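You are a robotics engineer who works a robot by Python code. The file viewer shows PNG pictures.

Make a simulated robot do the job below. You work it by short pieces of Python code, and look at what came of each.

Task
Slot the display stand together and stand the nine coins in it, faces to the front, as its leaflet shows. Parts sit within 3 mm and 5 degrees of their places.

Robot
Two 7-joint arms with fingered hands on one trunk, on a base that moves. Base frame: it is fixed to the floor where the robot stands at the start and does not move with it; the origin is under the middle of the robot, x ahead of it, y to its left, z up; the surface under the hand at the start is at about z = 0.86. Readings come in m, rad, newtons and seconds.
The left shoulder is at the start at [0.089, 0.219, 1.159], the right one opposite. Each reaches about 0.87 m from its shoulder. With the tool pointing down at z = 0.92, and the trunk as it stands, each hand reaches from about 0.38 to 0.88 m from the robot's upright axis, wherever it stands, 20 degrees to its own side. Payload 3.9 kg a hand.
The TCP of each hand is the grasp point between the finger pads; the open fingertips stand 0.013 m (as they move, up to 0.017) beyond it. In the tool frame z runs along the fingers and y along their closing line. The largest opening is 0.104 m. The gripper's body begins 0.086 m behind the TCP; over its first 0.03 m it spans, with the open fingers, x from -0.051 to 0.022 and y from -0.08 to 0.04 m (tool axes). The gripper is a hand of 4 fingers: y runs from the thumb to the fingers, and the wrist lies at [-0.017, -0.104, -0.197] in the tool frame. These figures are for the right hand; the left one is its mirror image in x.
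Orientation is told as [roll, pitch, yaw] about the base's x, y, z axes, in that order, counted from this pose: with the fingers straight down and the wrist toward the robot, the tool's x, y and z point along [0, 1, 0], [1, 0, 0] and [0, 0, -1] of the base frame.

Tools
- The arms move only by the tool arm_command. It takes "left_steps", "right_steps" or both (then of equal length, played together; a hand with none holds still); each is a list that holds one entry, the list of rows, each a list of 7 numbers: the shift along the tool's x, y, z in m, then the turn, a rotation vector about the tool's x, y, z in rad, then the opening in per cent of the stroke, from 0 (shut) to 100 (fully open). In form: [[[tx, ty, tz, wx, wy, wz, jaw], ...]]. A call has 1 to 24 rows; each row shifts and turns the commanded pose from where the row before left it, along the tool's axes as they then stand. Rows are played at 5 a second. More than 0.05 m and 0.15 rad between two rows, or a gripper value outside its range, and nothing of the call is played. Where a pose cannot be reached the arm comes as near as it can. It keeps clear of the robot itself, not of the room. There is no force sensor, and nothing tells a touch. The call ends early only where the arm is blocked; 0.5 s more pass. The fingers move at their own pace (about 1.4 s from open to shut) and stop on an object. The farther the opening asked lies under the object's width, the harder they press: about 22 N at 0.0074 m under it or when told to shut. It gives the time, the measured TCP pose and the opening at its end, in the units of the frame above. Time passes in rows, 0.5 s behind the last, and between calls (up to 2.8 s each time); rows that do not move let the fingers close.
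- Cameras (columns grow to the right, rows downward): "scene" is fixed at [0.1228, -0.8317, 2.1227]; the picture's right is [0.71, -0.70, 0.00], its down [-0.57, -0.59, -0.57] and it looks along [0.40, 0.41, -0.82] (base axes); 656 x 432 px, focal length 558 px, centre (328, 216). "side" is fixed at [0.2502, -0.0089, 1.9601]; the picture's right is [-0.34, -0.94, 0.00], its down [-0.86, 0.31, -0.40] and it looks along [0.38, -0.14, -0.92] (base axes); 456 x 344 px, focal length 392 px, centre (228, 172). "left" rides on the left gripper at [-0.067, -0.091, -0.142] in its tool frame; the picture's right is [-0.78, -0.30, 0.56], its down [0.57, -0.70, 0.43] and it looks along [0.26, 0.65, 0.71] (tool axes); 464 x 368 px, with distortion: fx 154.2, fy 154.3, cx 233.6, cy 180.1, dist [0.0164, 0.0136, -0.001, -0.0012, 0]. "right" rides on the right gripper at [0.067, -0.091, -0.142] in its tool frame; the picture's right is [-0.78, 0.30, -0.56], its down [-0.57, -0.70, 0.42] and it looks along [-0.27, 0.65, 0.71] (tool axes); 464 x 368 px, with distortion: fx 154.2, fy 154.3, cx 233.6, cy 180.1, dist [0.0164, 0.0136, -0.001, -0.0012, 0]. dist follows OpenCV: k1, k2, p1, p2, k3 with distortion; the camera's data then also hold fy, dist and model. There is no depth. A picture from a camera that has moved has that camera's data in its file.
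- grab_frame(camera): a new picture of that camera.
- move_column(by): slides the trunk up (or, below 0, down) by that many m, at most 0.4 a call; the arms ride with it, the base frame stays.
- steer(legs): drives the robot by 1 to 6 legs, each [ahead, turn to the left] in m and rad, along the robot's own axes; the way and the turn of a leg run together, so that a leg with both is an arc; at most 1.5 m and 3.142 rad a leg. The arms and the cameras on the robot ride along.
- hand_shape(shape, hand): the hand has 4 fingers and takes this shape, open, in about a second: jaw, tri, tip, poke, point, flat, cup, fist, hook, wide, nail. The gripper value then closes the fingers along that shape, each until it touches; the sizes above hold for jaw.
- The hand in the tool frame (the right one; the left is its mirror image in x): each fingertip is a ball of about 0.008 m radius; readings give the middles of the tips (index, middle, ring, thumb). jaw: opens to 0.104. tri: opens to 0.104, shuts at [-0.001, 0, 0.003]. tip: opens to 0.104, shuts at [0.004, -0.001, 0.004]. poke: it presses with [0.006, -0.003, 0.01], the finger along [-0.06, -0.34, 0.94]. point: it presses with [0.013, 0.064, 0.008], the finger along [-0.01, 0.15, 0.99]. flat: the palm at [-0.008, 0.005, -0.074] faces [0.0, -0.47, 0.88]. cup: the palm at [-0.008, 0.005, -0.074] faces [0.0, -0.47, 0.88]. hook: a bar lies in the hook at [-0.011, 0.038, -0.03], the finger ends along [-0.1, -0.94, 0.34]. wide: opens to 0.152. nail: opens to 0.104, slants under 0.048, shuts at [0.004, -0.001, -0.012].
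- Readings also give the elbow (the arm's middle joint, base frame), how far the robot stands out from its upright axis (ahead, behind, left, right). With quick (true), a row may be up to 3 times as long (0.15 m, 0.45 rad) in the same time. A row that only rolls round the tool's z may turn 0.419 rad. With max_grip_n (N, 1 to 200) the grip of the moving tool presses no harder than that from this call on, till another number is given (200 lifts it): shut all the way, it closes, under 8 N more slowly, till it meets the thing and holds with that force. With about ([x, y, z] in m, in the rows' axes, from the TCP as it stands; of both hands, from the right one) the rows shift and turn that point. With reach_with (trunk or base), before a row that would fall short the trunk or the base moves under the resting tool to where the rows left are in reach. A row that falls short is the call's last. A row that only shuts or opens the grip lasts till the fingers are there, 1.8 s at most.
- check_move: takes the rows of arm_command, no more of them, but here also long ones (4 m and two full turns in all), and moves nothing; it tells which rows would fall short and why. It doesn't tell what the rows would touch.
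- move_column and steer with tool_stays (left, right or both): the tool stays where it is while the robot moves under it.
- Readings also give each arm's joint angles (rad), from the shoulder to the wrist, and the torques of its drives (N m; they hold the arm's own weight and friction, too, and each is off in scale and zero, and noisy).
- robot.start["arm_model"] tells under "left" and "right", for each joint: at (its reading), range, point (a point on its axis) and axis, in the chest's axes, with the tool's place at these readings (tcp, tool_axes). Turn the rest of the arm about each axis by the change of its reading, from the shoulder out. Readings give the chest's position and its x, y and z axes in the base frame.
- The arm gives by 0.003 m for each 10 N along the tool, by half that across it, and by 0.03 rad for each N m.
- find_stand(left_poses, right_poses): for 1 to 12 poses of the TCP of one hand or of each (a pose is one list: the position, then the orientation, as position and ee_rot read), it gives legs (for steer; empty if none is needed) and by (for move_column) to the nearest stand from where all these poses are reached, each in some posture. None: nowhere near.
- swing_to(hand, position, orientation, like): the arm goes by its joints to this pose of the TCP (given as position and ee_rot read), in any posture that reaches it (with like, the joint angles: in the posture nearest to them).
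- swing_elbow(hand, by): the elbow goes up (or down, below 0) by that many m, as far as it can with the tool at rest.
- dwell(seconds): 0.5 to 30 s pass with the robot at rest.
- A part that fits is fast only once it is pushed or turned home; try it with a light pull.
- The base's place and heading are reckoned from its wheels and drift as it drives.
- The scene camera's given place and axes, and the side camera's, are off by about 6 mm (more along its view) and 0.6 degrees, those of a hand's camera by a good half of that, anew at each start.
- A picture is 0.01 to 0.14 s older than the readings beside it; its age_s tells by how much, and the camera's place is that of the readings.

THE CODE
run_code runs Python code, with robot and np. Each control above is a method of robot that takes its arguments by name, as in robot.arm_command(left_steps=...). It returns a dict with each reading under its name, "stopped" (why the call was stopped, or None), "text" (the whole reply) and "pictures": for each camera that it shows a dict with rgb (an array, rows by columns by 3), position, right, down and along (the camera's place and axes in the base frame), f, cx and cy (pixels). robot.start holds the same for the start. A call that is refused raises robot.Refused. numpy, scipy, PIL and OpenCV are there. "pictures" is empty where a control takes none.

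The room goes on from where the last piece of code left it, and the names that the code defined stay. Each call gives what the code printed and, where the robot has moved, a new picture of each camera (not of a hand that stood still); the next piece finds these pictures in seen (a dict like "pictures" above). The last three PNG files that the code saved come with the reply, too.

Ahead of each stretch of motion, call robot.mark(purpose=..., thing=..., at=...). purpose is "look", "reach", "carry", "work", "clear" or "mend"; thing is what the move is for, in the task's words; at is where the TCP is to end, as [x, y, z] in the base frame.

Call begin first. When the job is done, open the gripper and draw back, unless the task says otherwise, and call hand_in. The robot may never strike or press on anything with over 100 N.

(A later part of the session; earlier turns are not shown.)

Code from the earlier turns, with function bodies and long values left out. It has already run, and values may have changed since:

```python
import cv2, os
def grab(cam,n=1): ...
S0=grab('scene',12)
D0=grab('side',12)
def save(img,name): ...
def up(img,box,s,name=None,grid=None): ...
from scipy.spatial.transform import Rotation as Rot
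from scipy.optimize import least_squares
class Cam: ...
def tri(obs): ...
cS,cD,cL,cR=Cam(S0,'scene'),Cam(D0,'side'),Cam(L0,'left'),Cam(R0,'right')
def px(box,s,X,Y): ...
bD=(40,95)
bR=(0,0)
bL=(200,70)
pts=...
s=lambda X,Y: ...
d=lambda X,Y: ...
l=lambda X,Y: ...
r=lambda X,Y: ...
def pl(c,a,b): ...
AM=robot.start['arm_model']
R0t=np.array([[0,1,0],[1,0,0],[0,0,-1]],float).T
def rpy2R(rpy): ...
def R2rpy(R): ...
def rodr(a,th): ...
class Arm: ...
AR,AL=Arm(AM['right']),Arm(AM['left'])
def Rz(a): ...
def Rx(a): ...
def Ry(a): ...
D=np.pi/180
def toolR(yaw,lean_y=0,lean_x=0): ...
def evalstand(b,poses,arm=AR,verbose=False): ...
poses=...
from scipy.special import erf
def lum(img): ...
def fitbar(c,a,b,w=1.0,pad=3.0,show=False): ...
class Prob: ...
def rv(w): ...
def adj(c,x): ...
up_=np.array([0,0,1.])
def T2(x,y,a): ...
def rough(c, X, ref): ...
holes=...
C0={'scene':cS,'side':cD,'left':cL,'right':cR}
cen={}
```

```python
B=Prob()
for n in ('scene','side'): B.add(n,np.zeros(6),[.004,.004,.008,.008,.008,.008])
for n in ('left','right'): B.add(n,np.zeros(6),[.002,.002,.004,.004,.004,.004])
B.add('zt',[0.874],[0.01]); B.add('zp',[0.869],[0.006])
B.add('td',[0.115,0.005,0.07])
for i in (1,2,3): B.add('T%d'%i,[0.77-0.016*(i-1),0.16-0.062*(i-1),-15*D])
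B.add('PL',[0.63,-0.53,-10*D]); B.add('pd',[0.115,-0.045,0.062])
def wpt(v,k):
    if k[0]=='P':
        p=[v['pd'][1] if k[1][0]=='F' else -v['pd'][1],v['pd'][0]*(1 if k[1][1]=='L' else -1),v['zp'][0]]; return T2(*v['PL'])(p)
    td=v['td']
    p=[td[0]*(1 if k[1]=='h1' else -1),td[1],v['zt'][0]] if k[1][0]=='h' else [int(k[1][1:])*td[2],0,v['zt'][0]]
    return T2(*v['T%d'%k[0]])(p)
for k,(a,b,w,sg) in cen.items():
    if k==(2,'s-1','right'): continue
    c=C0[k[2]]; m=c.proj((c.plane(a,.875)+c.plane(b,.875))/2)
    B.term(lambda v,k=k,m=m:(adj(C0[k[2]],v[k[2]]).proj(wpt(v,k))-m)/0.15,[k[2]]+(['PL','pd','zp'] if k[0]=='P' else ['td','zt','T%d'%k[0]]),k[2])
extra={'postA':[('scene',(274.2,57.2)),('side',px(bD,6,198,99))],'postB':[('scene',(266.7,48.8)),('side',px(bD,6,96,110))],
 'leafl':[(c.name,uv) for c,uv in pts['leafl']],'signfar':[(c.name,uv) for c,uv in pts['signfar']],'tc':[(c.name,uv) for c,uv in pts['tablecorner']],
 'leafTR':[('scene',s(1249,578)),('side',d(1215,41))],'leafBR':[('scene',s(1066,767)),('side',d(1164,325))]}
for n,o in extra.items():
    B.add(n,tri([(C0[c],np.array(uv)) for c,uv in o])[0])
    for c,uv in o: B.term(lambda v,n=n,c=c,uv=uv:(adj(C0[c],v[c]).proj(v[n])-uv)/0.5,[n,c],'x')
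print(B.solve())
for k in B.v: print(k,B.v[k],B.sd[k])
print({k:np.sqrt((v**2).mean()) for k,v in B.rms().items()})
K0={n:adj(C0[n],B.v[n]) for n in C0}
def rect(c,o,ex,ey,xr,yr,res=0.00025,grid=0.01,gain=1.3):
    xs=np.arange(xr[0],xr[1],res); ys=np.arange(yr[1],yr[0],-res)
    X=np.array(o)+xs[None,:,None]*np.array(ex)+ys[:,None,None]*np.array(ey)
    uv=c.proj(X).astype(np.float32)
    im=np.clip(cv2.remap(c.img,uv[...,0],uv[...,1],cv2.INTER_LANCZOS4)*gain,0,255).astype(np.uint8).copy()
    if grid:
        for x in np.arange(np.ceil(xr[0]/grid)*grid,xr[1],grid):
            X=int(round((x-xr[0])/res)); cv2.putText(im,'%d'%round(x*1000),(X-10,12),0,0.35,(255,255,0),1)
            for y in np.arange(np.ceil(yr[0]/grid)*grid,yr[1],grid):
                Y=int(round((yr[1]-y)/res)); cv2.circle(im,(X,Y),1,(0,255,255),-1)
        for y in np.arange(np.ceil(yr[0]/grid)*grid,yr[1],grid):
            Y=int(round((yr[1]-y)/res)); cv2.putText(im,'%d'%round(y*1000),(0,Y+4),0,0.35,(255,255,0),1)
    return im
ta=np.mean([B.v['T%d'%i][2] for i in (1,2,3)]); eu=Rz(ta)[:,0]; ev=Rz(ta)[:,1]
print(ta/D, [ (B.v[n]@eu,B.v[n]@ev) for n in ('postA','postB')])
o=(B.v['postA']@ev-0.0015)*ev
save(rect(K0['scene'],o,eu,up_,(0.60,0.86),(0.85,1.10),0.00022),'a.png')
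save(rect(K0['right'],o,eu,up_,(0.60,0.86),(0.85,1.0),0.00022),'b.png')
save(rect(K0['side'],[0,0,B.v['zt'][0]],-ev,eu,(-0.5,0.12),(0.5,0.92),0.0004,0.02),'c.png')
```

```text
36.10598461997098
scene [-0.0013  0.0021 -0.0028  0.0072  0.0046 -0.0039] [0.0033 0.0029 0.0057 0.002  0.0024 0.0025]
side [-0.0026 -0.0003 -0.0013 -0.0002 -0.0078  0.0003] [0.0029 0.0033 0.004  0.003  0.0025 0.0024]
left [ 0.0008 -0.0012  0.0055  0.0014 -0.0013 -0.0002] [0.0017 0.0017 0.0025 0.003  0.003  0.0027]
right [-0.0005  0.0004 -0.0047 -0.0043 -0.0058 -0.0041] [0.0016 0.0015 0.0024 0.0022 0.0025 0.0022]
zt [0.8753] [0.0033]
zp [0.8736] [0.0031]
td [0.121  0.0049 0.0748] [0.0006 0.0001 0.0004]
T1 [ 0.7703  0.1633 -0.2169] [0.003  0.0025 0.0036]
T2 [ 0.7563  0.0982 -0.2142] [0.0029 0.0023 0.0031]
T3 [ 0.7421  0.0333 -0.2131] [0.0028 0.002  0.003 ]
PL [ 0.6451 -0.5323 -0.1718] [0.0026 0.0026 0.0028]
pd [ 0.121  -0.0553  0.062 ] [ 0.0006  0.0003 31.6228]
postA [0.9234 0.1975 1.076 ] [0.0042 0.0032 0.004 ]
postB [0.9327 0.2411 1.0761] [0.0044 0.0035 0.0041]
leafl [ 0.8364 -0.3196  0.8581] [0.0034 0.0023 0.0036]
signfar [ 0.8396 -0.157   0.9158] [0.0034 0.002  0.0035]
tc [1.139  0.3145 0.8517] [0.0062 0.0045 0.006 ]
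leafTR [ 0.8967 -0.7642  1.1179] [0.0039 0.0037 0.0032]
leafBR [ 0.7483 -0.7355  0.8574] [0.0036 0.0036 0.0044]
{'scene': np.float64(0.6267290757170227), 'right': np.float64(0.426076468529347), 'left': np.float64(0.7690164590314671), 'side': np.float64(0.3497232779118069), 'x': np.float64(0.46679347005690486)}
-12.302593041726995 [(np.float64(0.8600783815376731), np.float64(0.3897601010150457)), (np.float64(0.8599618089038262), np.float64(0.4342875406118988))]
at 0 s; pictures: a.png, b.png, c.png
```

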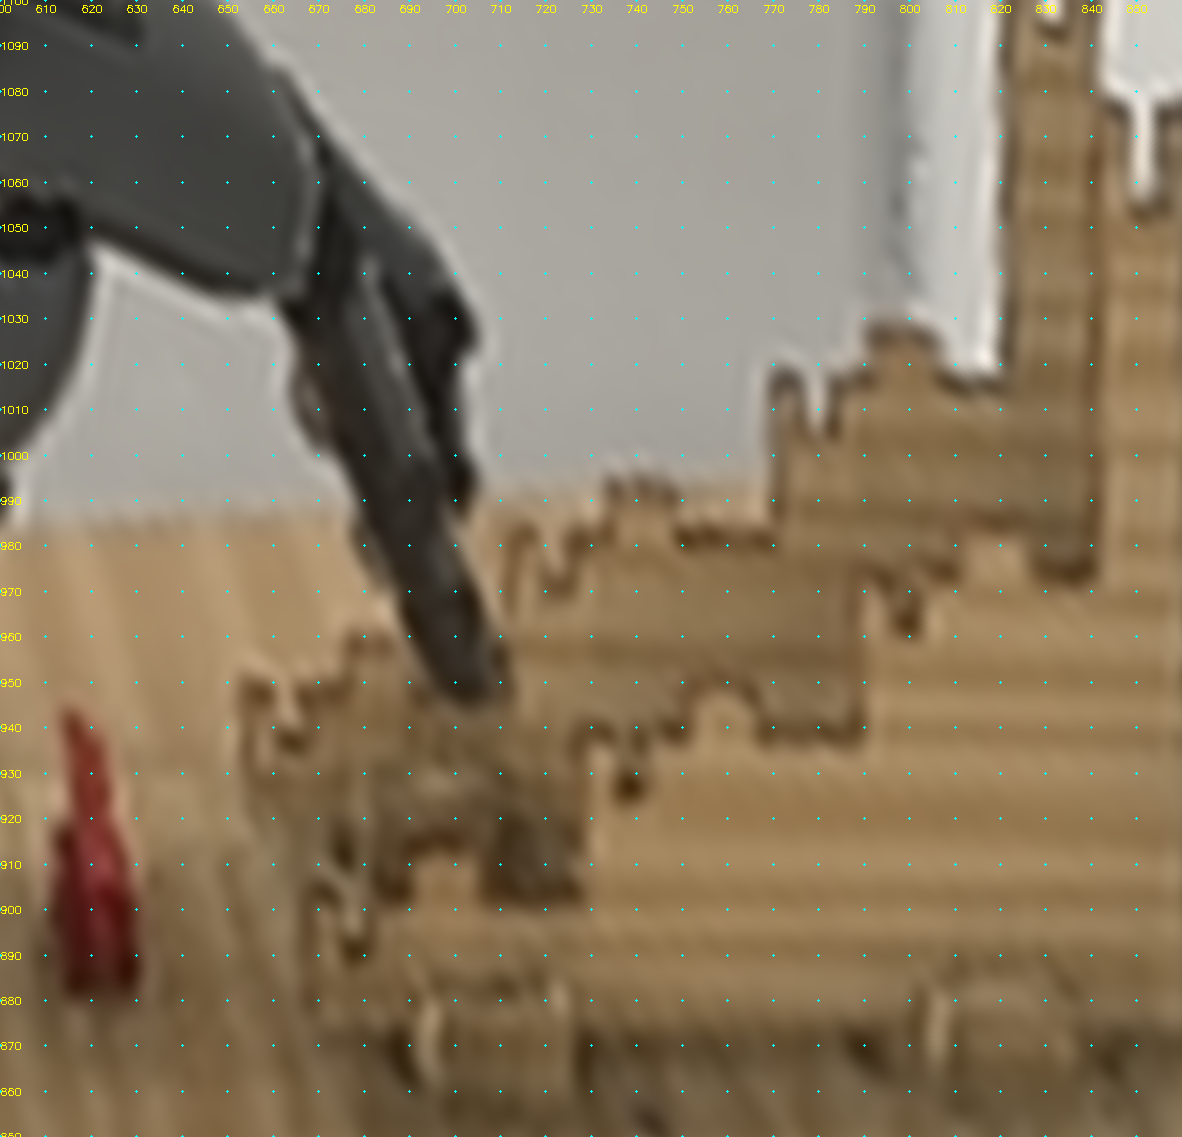

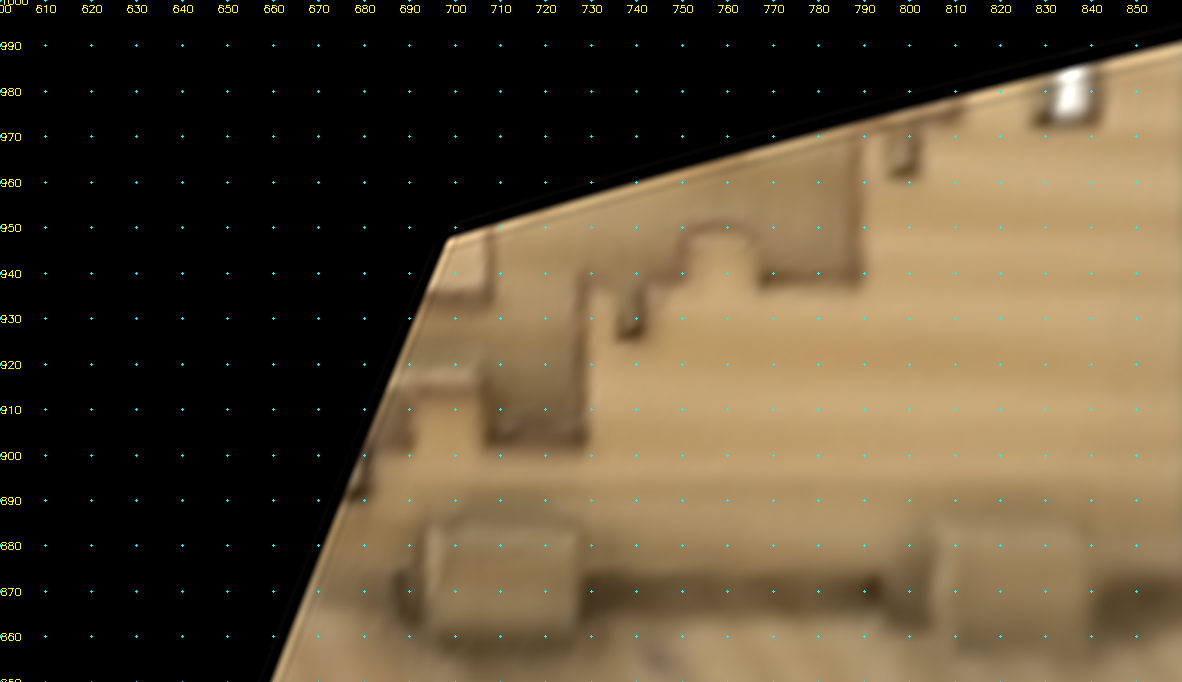

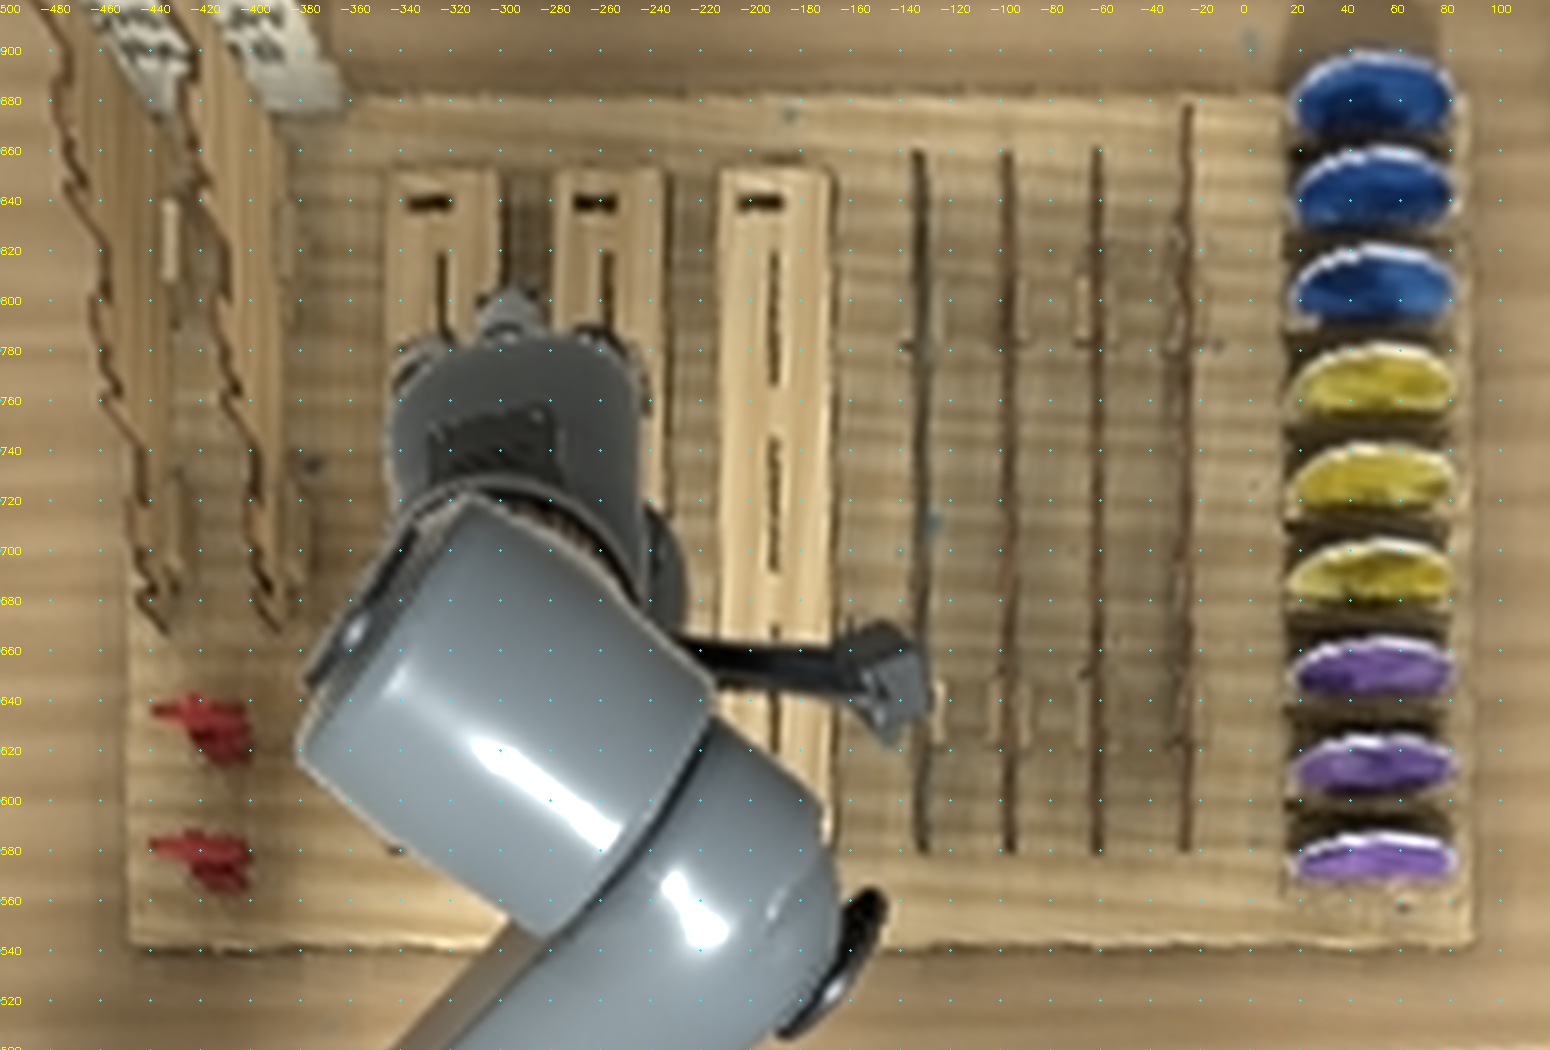

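```python
def trayP(u,v,z): return u*eu+v*ev+z*up_
pa=B.v['PL'][2]
def plateP(u,v,z): return T2(*B.v['PL'])([u,v,z])
ty=ta/D; py=pa/D
poses={'sideA':(trayP(0.765,0.39,0.915),toolR(90+ty,-25)),'sideB':(trayP(0.765,0.434,0.915),toolR(90+ty,-25)),'sideBup':(trayP(0.74,0.42,0.99),toolR(90+ty,-25)),
'sideL':(plateP(0,0.121,0.915),toolR(90+py,-25)),'sideR':(plateP(0,-0.121,0.915),toolR(90+py,-25)),'sideRup':(plateP(0,-0.121,0.99),toolR(90+py,-25)),
'tread1':(trayP(0.71,0.325,0.875),toolR(90+ty)),'riser':(trayP(0.71,0.06,0.885),toolR(90+ty)),'red':(trayP(0.625,0.41,0.9),toolR(ty)),'red2':(trayP(0.575,0.41,0.9),toolR(ty)),
'st1':(plateP(-0.085,0,0.895),toolR(py)),'top':(plateP(0.089,-0.06,1.13),toolR(py)),'coinfar':(trayP(0.85,-0.05,0.92),toolR(ty)),'coinnear':(trayP(0.57,-0.05,0.92),toolR(ty)),'coinnearup':(trayP(0.57,-0.05,1.0),toolR(ty)),'coinL':(plateP(-0.07,0.075,0.95),toolR(py))}
ks=list(poses)
print(ks)
for dd,th,z in [(0.12,0,1.2),(0.15,0,1.2),(0.17,0,1.2),(0.15,0,1.25),(0.12,8,1.2),(0.14,8,1.2),(0.14,8,1.25),(0.10,15,1.2),(0.12,15,1.2),(0.12,15,1.25),(0.1,22,1.22)]:
    t=max(th*D,1e-6); b=(dd*np.sin(t)/t,dd*(1-np.cos(t))/t,th,z)
    o=evalstand(b,poses); print((dd,th,z),' '.join('%5.2f'%(m if e<0.002 else -e) for e,m,_ in o))
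sel=['sideB','sideR','sideRup','tread1','red','st1','top','coinfar','coinnear','coinL']
r_=robot.find_stand(right_poses=[list(map(float,np.r_[poses[k][0],R2rpy(poses[k][1])])) for k in sel]); print(r_['text'])
```

```text
['sideA', 'sideB', 'sideBup', 'sideL', 'sideR', 'sideRup', 'tread1', 'riser', 'red', 'red2', 'st1', 'top', 'coinfar', 'coinnear', 'coinnearup', 'coinL']
(0.12, 0, 1.2) -0.00 -0.06  0.25  0.74  0.41  0.36  0.46  0.84  0.07  0.14  0.45  0.80  0.87 -0.02 -0.13  0.30
(0.15, 0, 1.2)  0.43 -0.03  0.43  0.64  0.43  0.38  0.58  0.70  0.16  0.18  0.38  0.83  0.78 -0.10 -0.23  0.21
(0.17, 0, 1.2)  0.49  0.23  0.48  0.58  0.43  0.38  0.64  0.61  0.19  0.20  0.33  0.83  0.70 -0.02 -0.34  0.16
(0.15, 0, 1.25)  0.33 -0.05  0.37  0.70  0.45  0.41  0.51  0.78  0.06  0.10  0.46  0.90  0.87  0.06 -0.16  0.27
(0.12, 8, 1.2)  0.63  0.36  0.63  0.70  0.37  0.32  0.76  0.71  0.40  0.41  0.44  0.80  0.79 -0.07 -0.24  0.26
(0.14, 8, 1.2)  0.68  0.50  0.68  0.64  0.38  0.33  0.82  0.62  0.43  0.43  0.40  0.77  0.70 -0.07 -0.31  0.21
(0.14, 8, 1.25)  0.62  0.39  0.63  0.70  0.40  0.36  0.75  0.69  0.35  0.35  0.47  0.82  0.78 -0.02 -0.14  0.27
(0.1, 15, 1.2)  0.81  0.62  0.81  0.70 -0.01  0.24  0.92  0.70  0.53  0.48  0.49  0.73  0.78 -0.10 -0.23  0.30
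(0.12, 15, 1.2)  0.86  0.69  0.86  0.67  0.30  0.26  0.98  0.62  0.50  0.47  0.45  0.68  0.70 -0.09 -0.27  0.25
(0.12, 15, 1.25)  0.80  0.62  0.81  0.72 -0.01  0.30  0.91  0.69  0.52  0.45  0.52  0.74  0.78 -0.04 -0.12  0.31
(0.1, 22, 1.22)  1.00  0.85  1.02  0.62 -0.03 -0.02  1.06  0.66  0.48  0.43  0.53  0.64  0.74 -0.07 -0.14  0.32
legs: [[0.0, -1.107], [0.3354, 0.0], [0.0, 2.677]]
by: 0.2
at 0 s; pictures: scene, side
```

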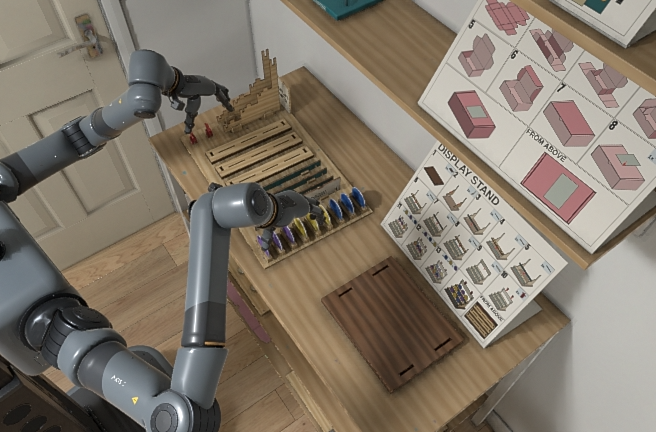

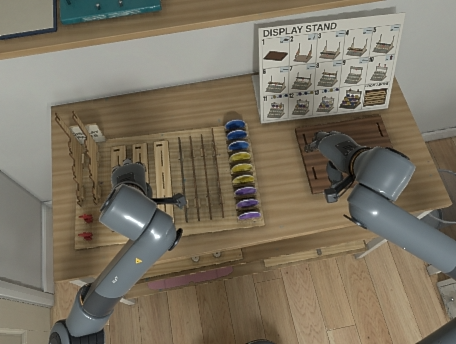

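```python
print('door floor line',[K0['side'].plane(d(*a),0.0) for a in [(160,917),(0,890)]],[K0['scene'].plane(s(*a),0.0) for a in [(385,465),(130,595)]])
print('handle',tri([(K0['scene'],s(205,88)),(K0['left'],l(112,597))]))
def pose(hand,r=None):
    r=r or LAST
    return np.array(r[hand+'_position'],float),rpy2R(r[hand+'_ee_rot'])
LAST=robot.start
from scipy.spatial.transform import Slerp
def rows_between(p0,R0,way,maxd=0.04,maxr=0.12):
    """way: list of (p,R,jaw[,n]); straight pieces"""
    rows=[]; p,R=p0.copy(),R0.copy()
    for w in way:
        p1,R1,j=np.array(w[0],float),w[1],w[2]
        rvv=Rot.from_matrix(R.T@R1).as_rotvec()
        n=w[3] if len(w)>3 else max(1,int(np.ceil(max(np.linalg.norm(p1-p)/maxd,np.linalg.norm(rvv)/maxr))))
        dp=(p1-p)/n
        for i in range(n):
            rows.append([*map(float,R.T@dp),*map(float,rvv/n),float(j)]); p=p+dp; R=R@rv(rvv/n)
    return rows
pL,RL=pose('left')
rows=rows_between(pL,RL,[([0.46,0.42,1.15],toolR(0),100)])
print(robot.check_move(left_steps=[rows])['text'])
q,e,m,ps=AL.ik(np.array([0.46,0.42,0.003]),toolR(0),AL.q0); print(q,e,m,ps)
```

```text
door floor line [array([0.6923, 0.7342, 0.    ]), array([0.82  , 0.9699, 0.    ])] [array([0.6855, 0.7481, 0.    ]), array([0.1393, 0.8375, 0.    ])]
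handle (array([0.6109, 0.6821, 1.0385]), array([[ 0.5001, -0.6707],
       [ 0.4003,  0.5226]]))
every row is in reach
left fingertips at the last pose, as now bent (base frame): [[0.519, 0.408, 1.147], [0.52, 0.431, 1.146], [0.52, 0.455, 1.15], [0.4, 0.421, 1.148]]
[-0.3216  1.5686  0.8718  2.1238  1.586  -1.469   0.4817] 1.8639940365142275e-16 0.3894538052034413 [[0.0698 0.1537 0.0001]
 [0.0632 0.2228 0.0011]
 [0.0552 0.3092 0.0022]
 [0.0612 0.5129 0.0206]
 [0.1555 0.489  0.0783]
 [0.3556 0.4367 0.1996]
 [0.3887 0.4368 0.1557]]
at 0 s; pictures: scene, side
```

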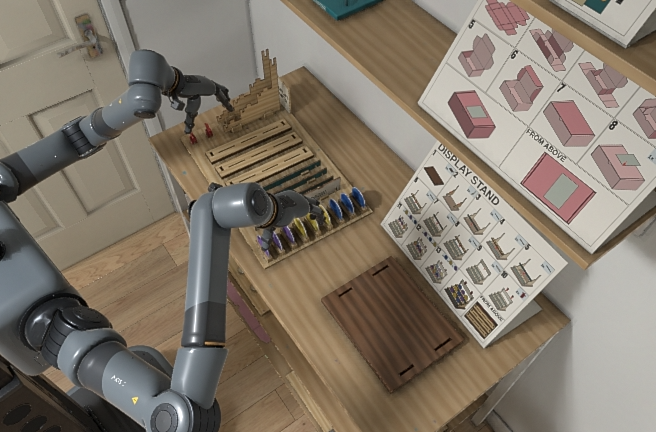

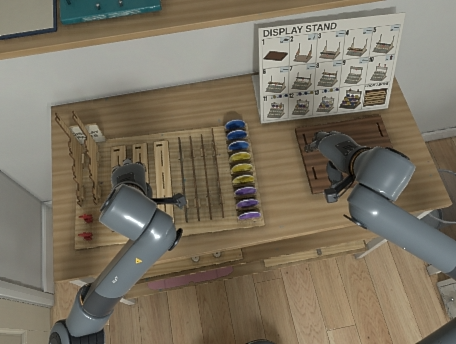

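```python
for dd,th,z in [(0.12,8,1.147),(0.13,8,1.147),(0.12,10,1.147),(0.11,10,1.147)]:
    t=max(th*D,1e-6); b=(dd*np.sin(t)/t,dd*(1-np.cos(t))/t,th,z)
    o=evalstand(b,poses); print((dd,th,z),' '.join('%5.2f'%(m if e<0.002 else -e) for e,m,_ in o))
robot.mark(purpose='reach',thing='side panel of the display stand',at=[0.68,-0.235,1.17])
LAST=robot.steer(legs=[[0.125,0.15]])
print(LAST['text'])
```

```text
(0.12, 8, 1.147)  0.68  0.47  0.66  0.67  0.34  0.27  0.82  0.65  0.47  0.48  0.38  0.72  0.73 -0.20 -0.22  0.23
(0.13, 8, 1.147)  0.71  0.52  0.69  0.64  0.34  0.27  0.85  0.61  0.49  0.48  0.36  0.72  0.69 -0.24 -0.26  0.21
(0.12, 10, 1.147)  0.75  0.56  0.73  0.66  0.32  0.26  0.89  0.62  0.54  0.52  0.38  0.72  0.71 -0.23 -0.25  0.23
(0.11, 10, 1.147)  0.72  0.51  0.70  0.69  0.32  0.25  0.86  0.67  0.52  0.53  0.41  0.72  0.75 -0.21 -0.21  0.25
time: 1.9
left_position: [0.7075, 0.1662, 1.1514]
left_ee_rot: [0.002, 0.0, 0.151]
left_width: 0.1039
left_shape: jaw
left_fingertips: [[-0.0123, 0.0581, 0.0033], [0.0112, 0.0595, 0.0045], [0.035, 0.06, -0.0007], [-0.0002, -0.0608, 0.001]]
left_joint angles: [1.182, 0.49, -0.469, 1.806, 0.677, -2.011, 0.901]
left_joint torques: [14.09, 3.44, 4.51, 0.51, -1.42, 0.57, -0.2]
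left_elbow: [0.4411, 0.3444, 1.0912]
right_position: [0.6805, -0.2296, 1.1716]
right_ee_rot: [0.003, 0.0, 0.152]
right_width: 0.1039
right_shape: jaw
right_fingertips: [[0.0122, 0.0595, 0.0028], [-0.0112, 0.0601, 0.0042], [-0.0354, 0.0597, -0.0004], [0.0006, -0.0606, 0.0019]]
right_joint angles: [0.679, 1.716, -0.119, 2.14, 1.583, -1.435, 0.75]
right_joint torques: [8.75, 6.32, 10.0, -3.93, -1.6, 0.47, 0.01]
right_elbow: [0.3329, -0.4644, 1.2162]
trunk travel left (down, up): [-0.6, 0.34]
robot x, y, heading: [0.1267, 0.0089, 0.155]
stands out: [0.679, 0.241, 0.355, 0.572]
chest position: [0.1225, 0.0075, 1.1463]
chest axes: [[0.9886, 0.1507, 0.0006], [-0.1507, 0.9886, 0.0003], [-0.0006, -0.0004, 1.0]]
at 2 s; pictures: scene, right, left, side
```

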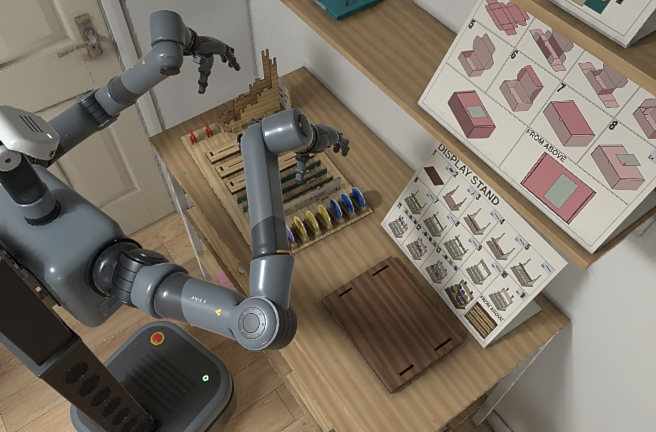

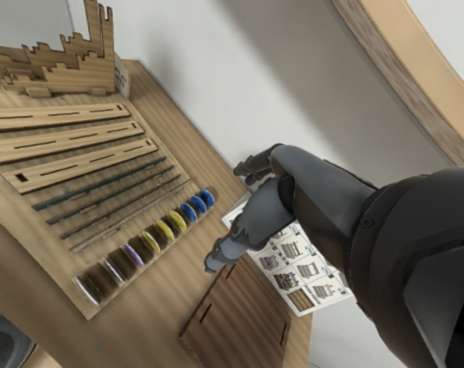

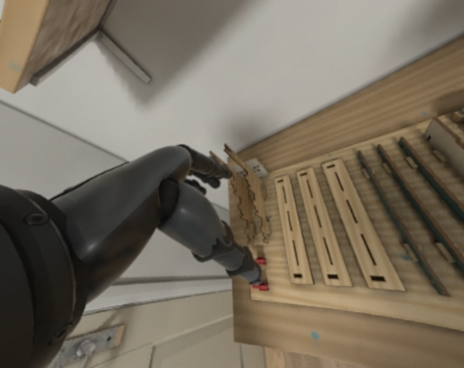

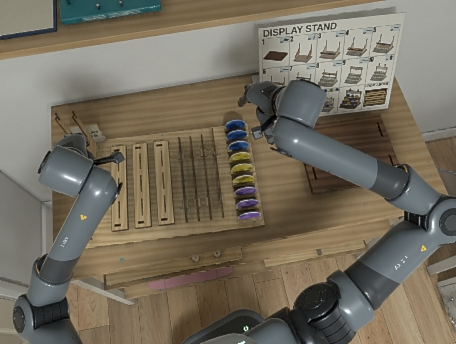

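```python
VIEWS={}
def snap(tag,cams=('scene','side','right'),n=4):
    for cn in cams:
        c=Cam(grab(cn,n),cn); c.tag=tag
        c.read={k:v for k,v in LAST.items() if k!='pictures'}
        VIEWS[(tag,cn)]=c
for cn in C0:
    C0[cn].tag='v0'; C0[cn].read={k:v for k,v in robot.start.items() if k!='pictures'}; VIEWS[('v0',cn)]=C0[cn]
snap('v1',('scene','side','right','left'),8)
for t in ('v0','v1'):
  for h in ('left','right'):
    c=VIEWS[(t,h)]; p,R=pose(h,c.read); print(t,h,R.T@(c.t-p),Rot.from_matrix(R.T@c.R).as_rotvec())
up(VIEWS[('v1','right')].img*1.3,(0,0,240,330),4,'a.png',10);
up(VIEWS[('v1','left')].img*1.4,(210,90,464,320),5,'b.png',10);
up(VIEWS[('v1','scene')].img*1.3,(250,150,385,260),10,'c.png',5);
```

```text
v0 left [-0.0661 -0.0914 -0.1418] [-0.6261 -0.8215 -2.4376]
v0 right [ 0.0684 -0.0916 -0.1419] [-0.6318  0.8219  2.4373]
v1 left [-0.0678 -0.0901 -0.142 ] [-0.6262 -0.822  -2.443 ]
v1 right [ 0.0684 -0.0921 -0.1411] [-0.6304  0.8186  2.4394]
at 2 s; pictures: a.png, b.png, c.png
```

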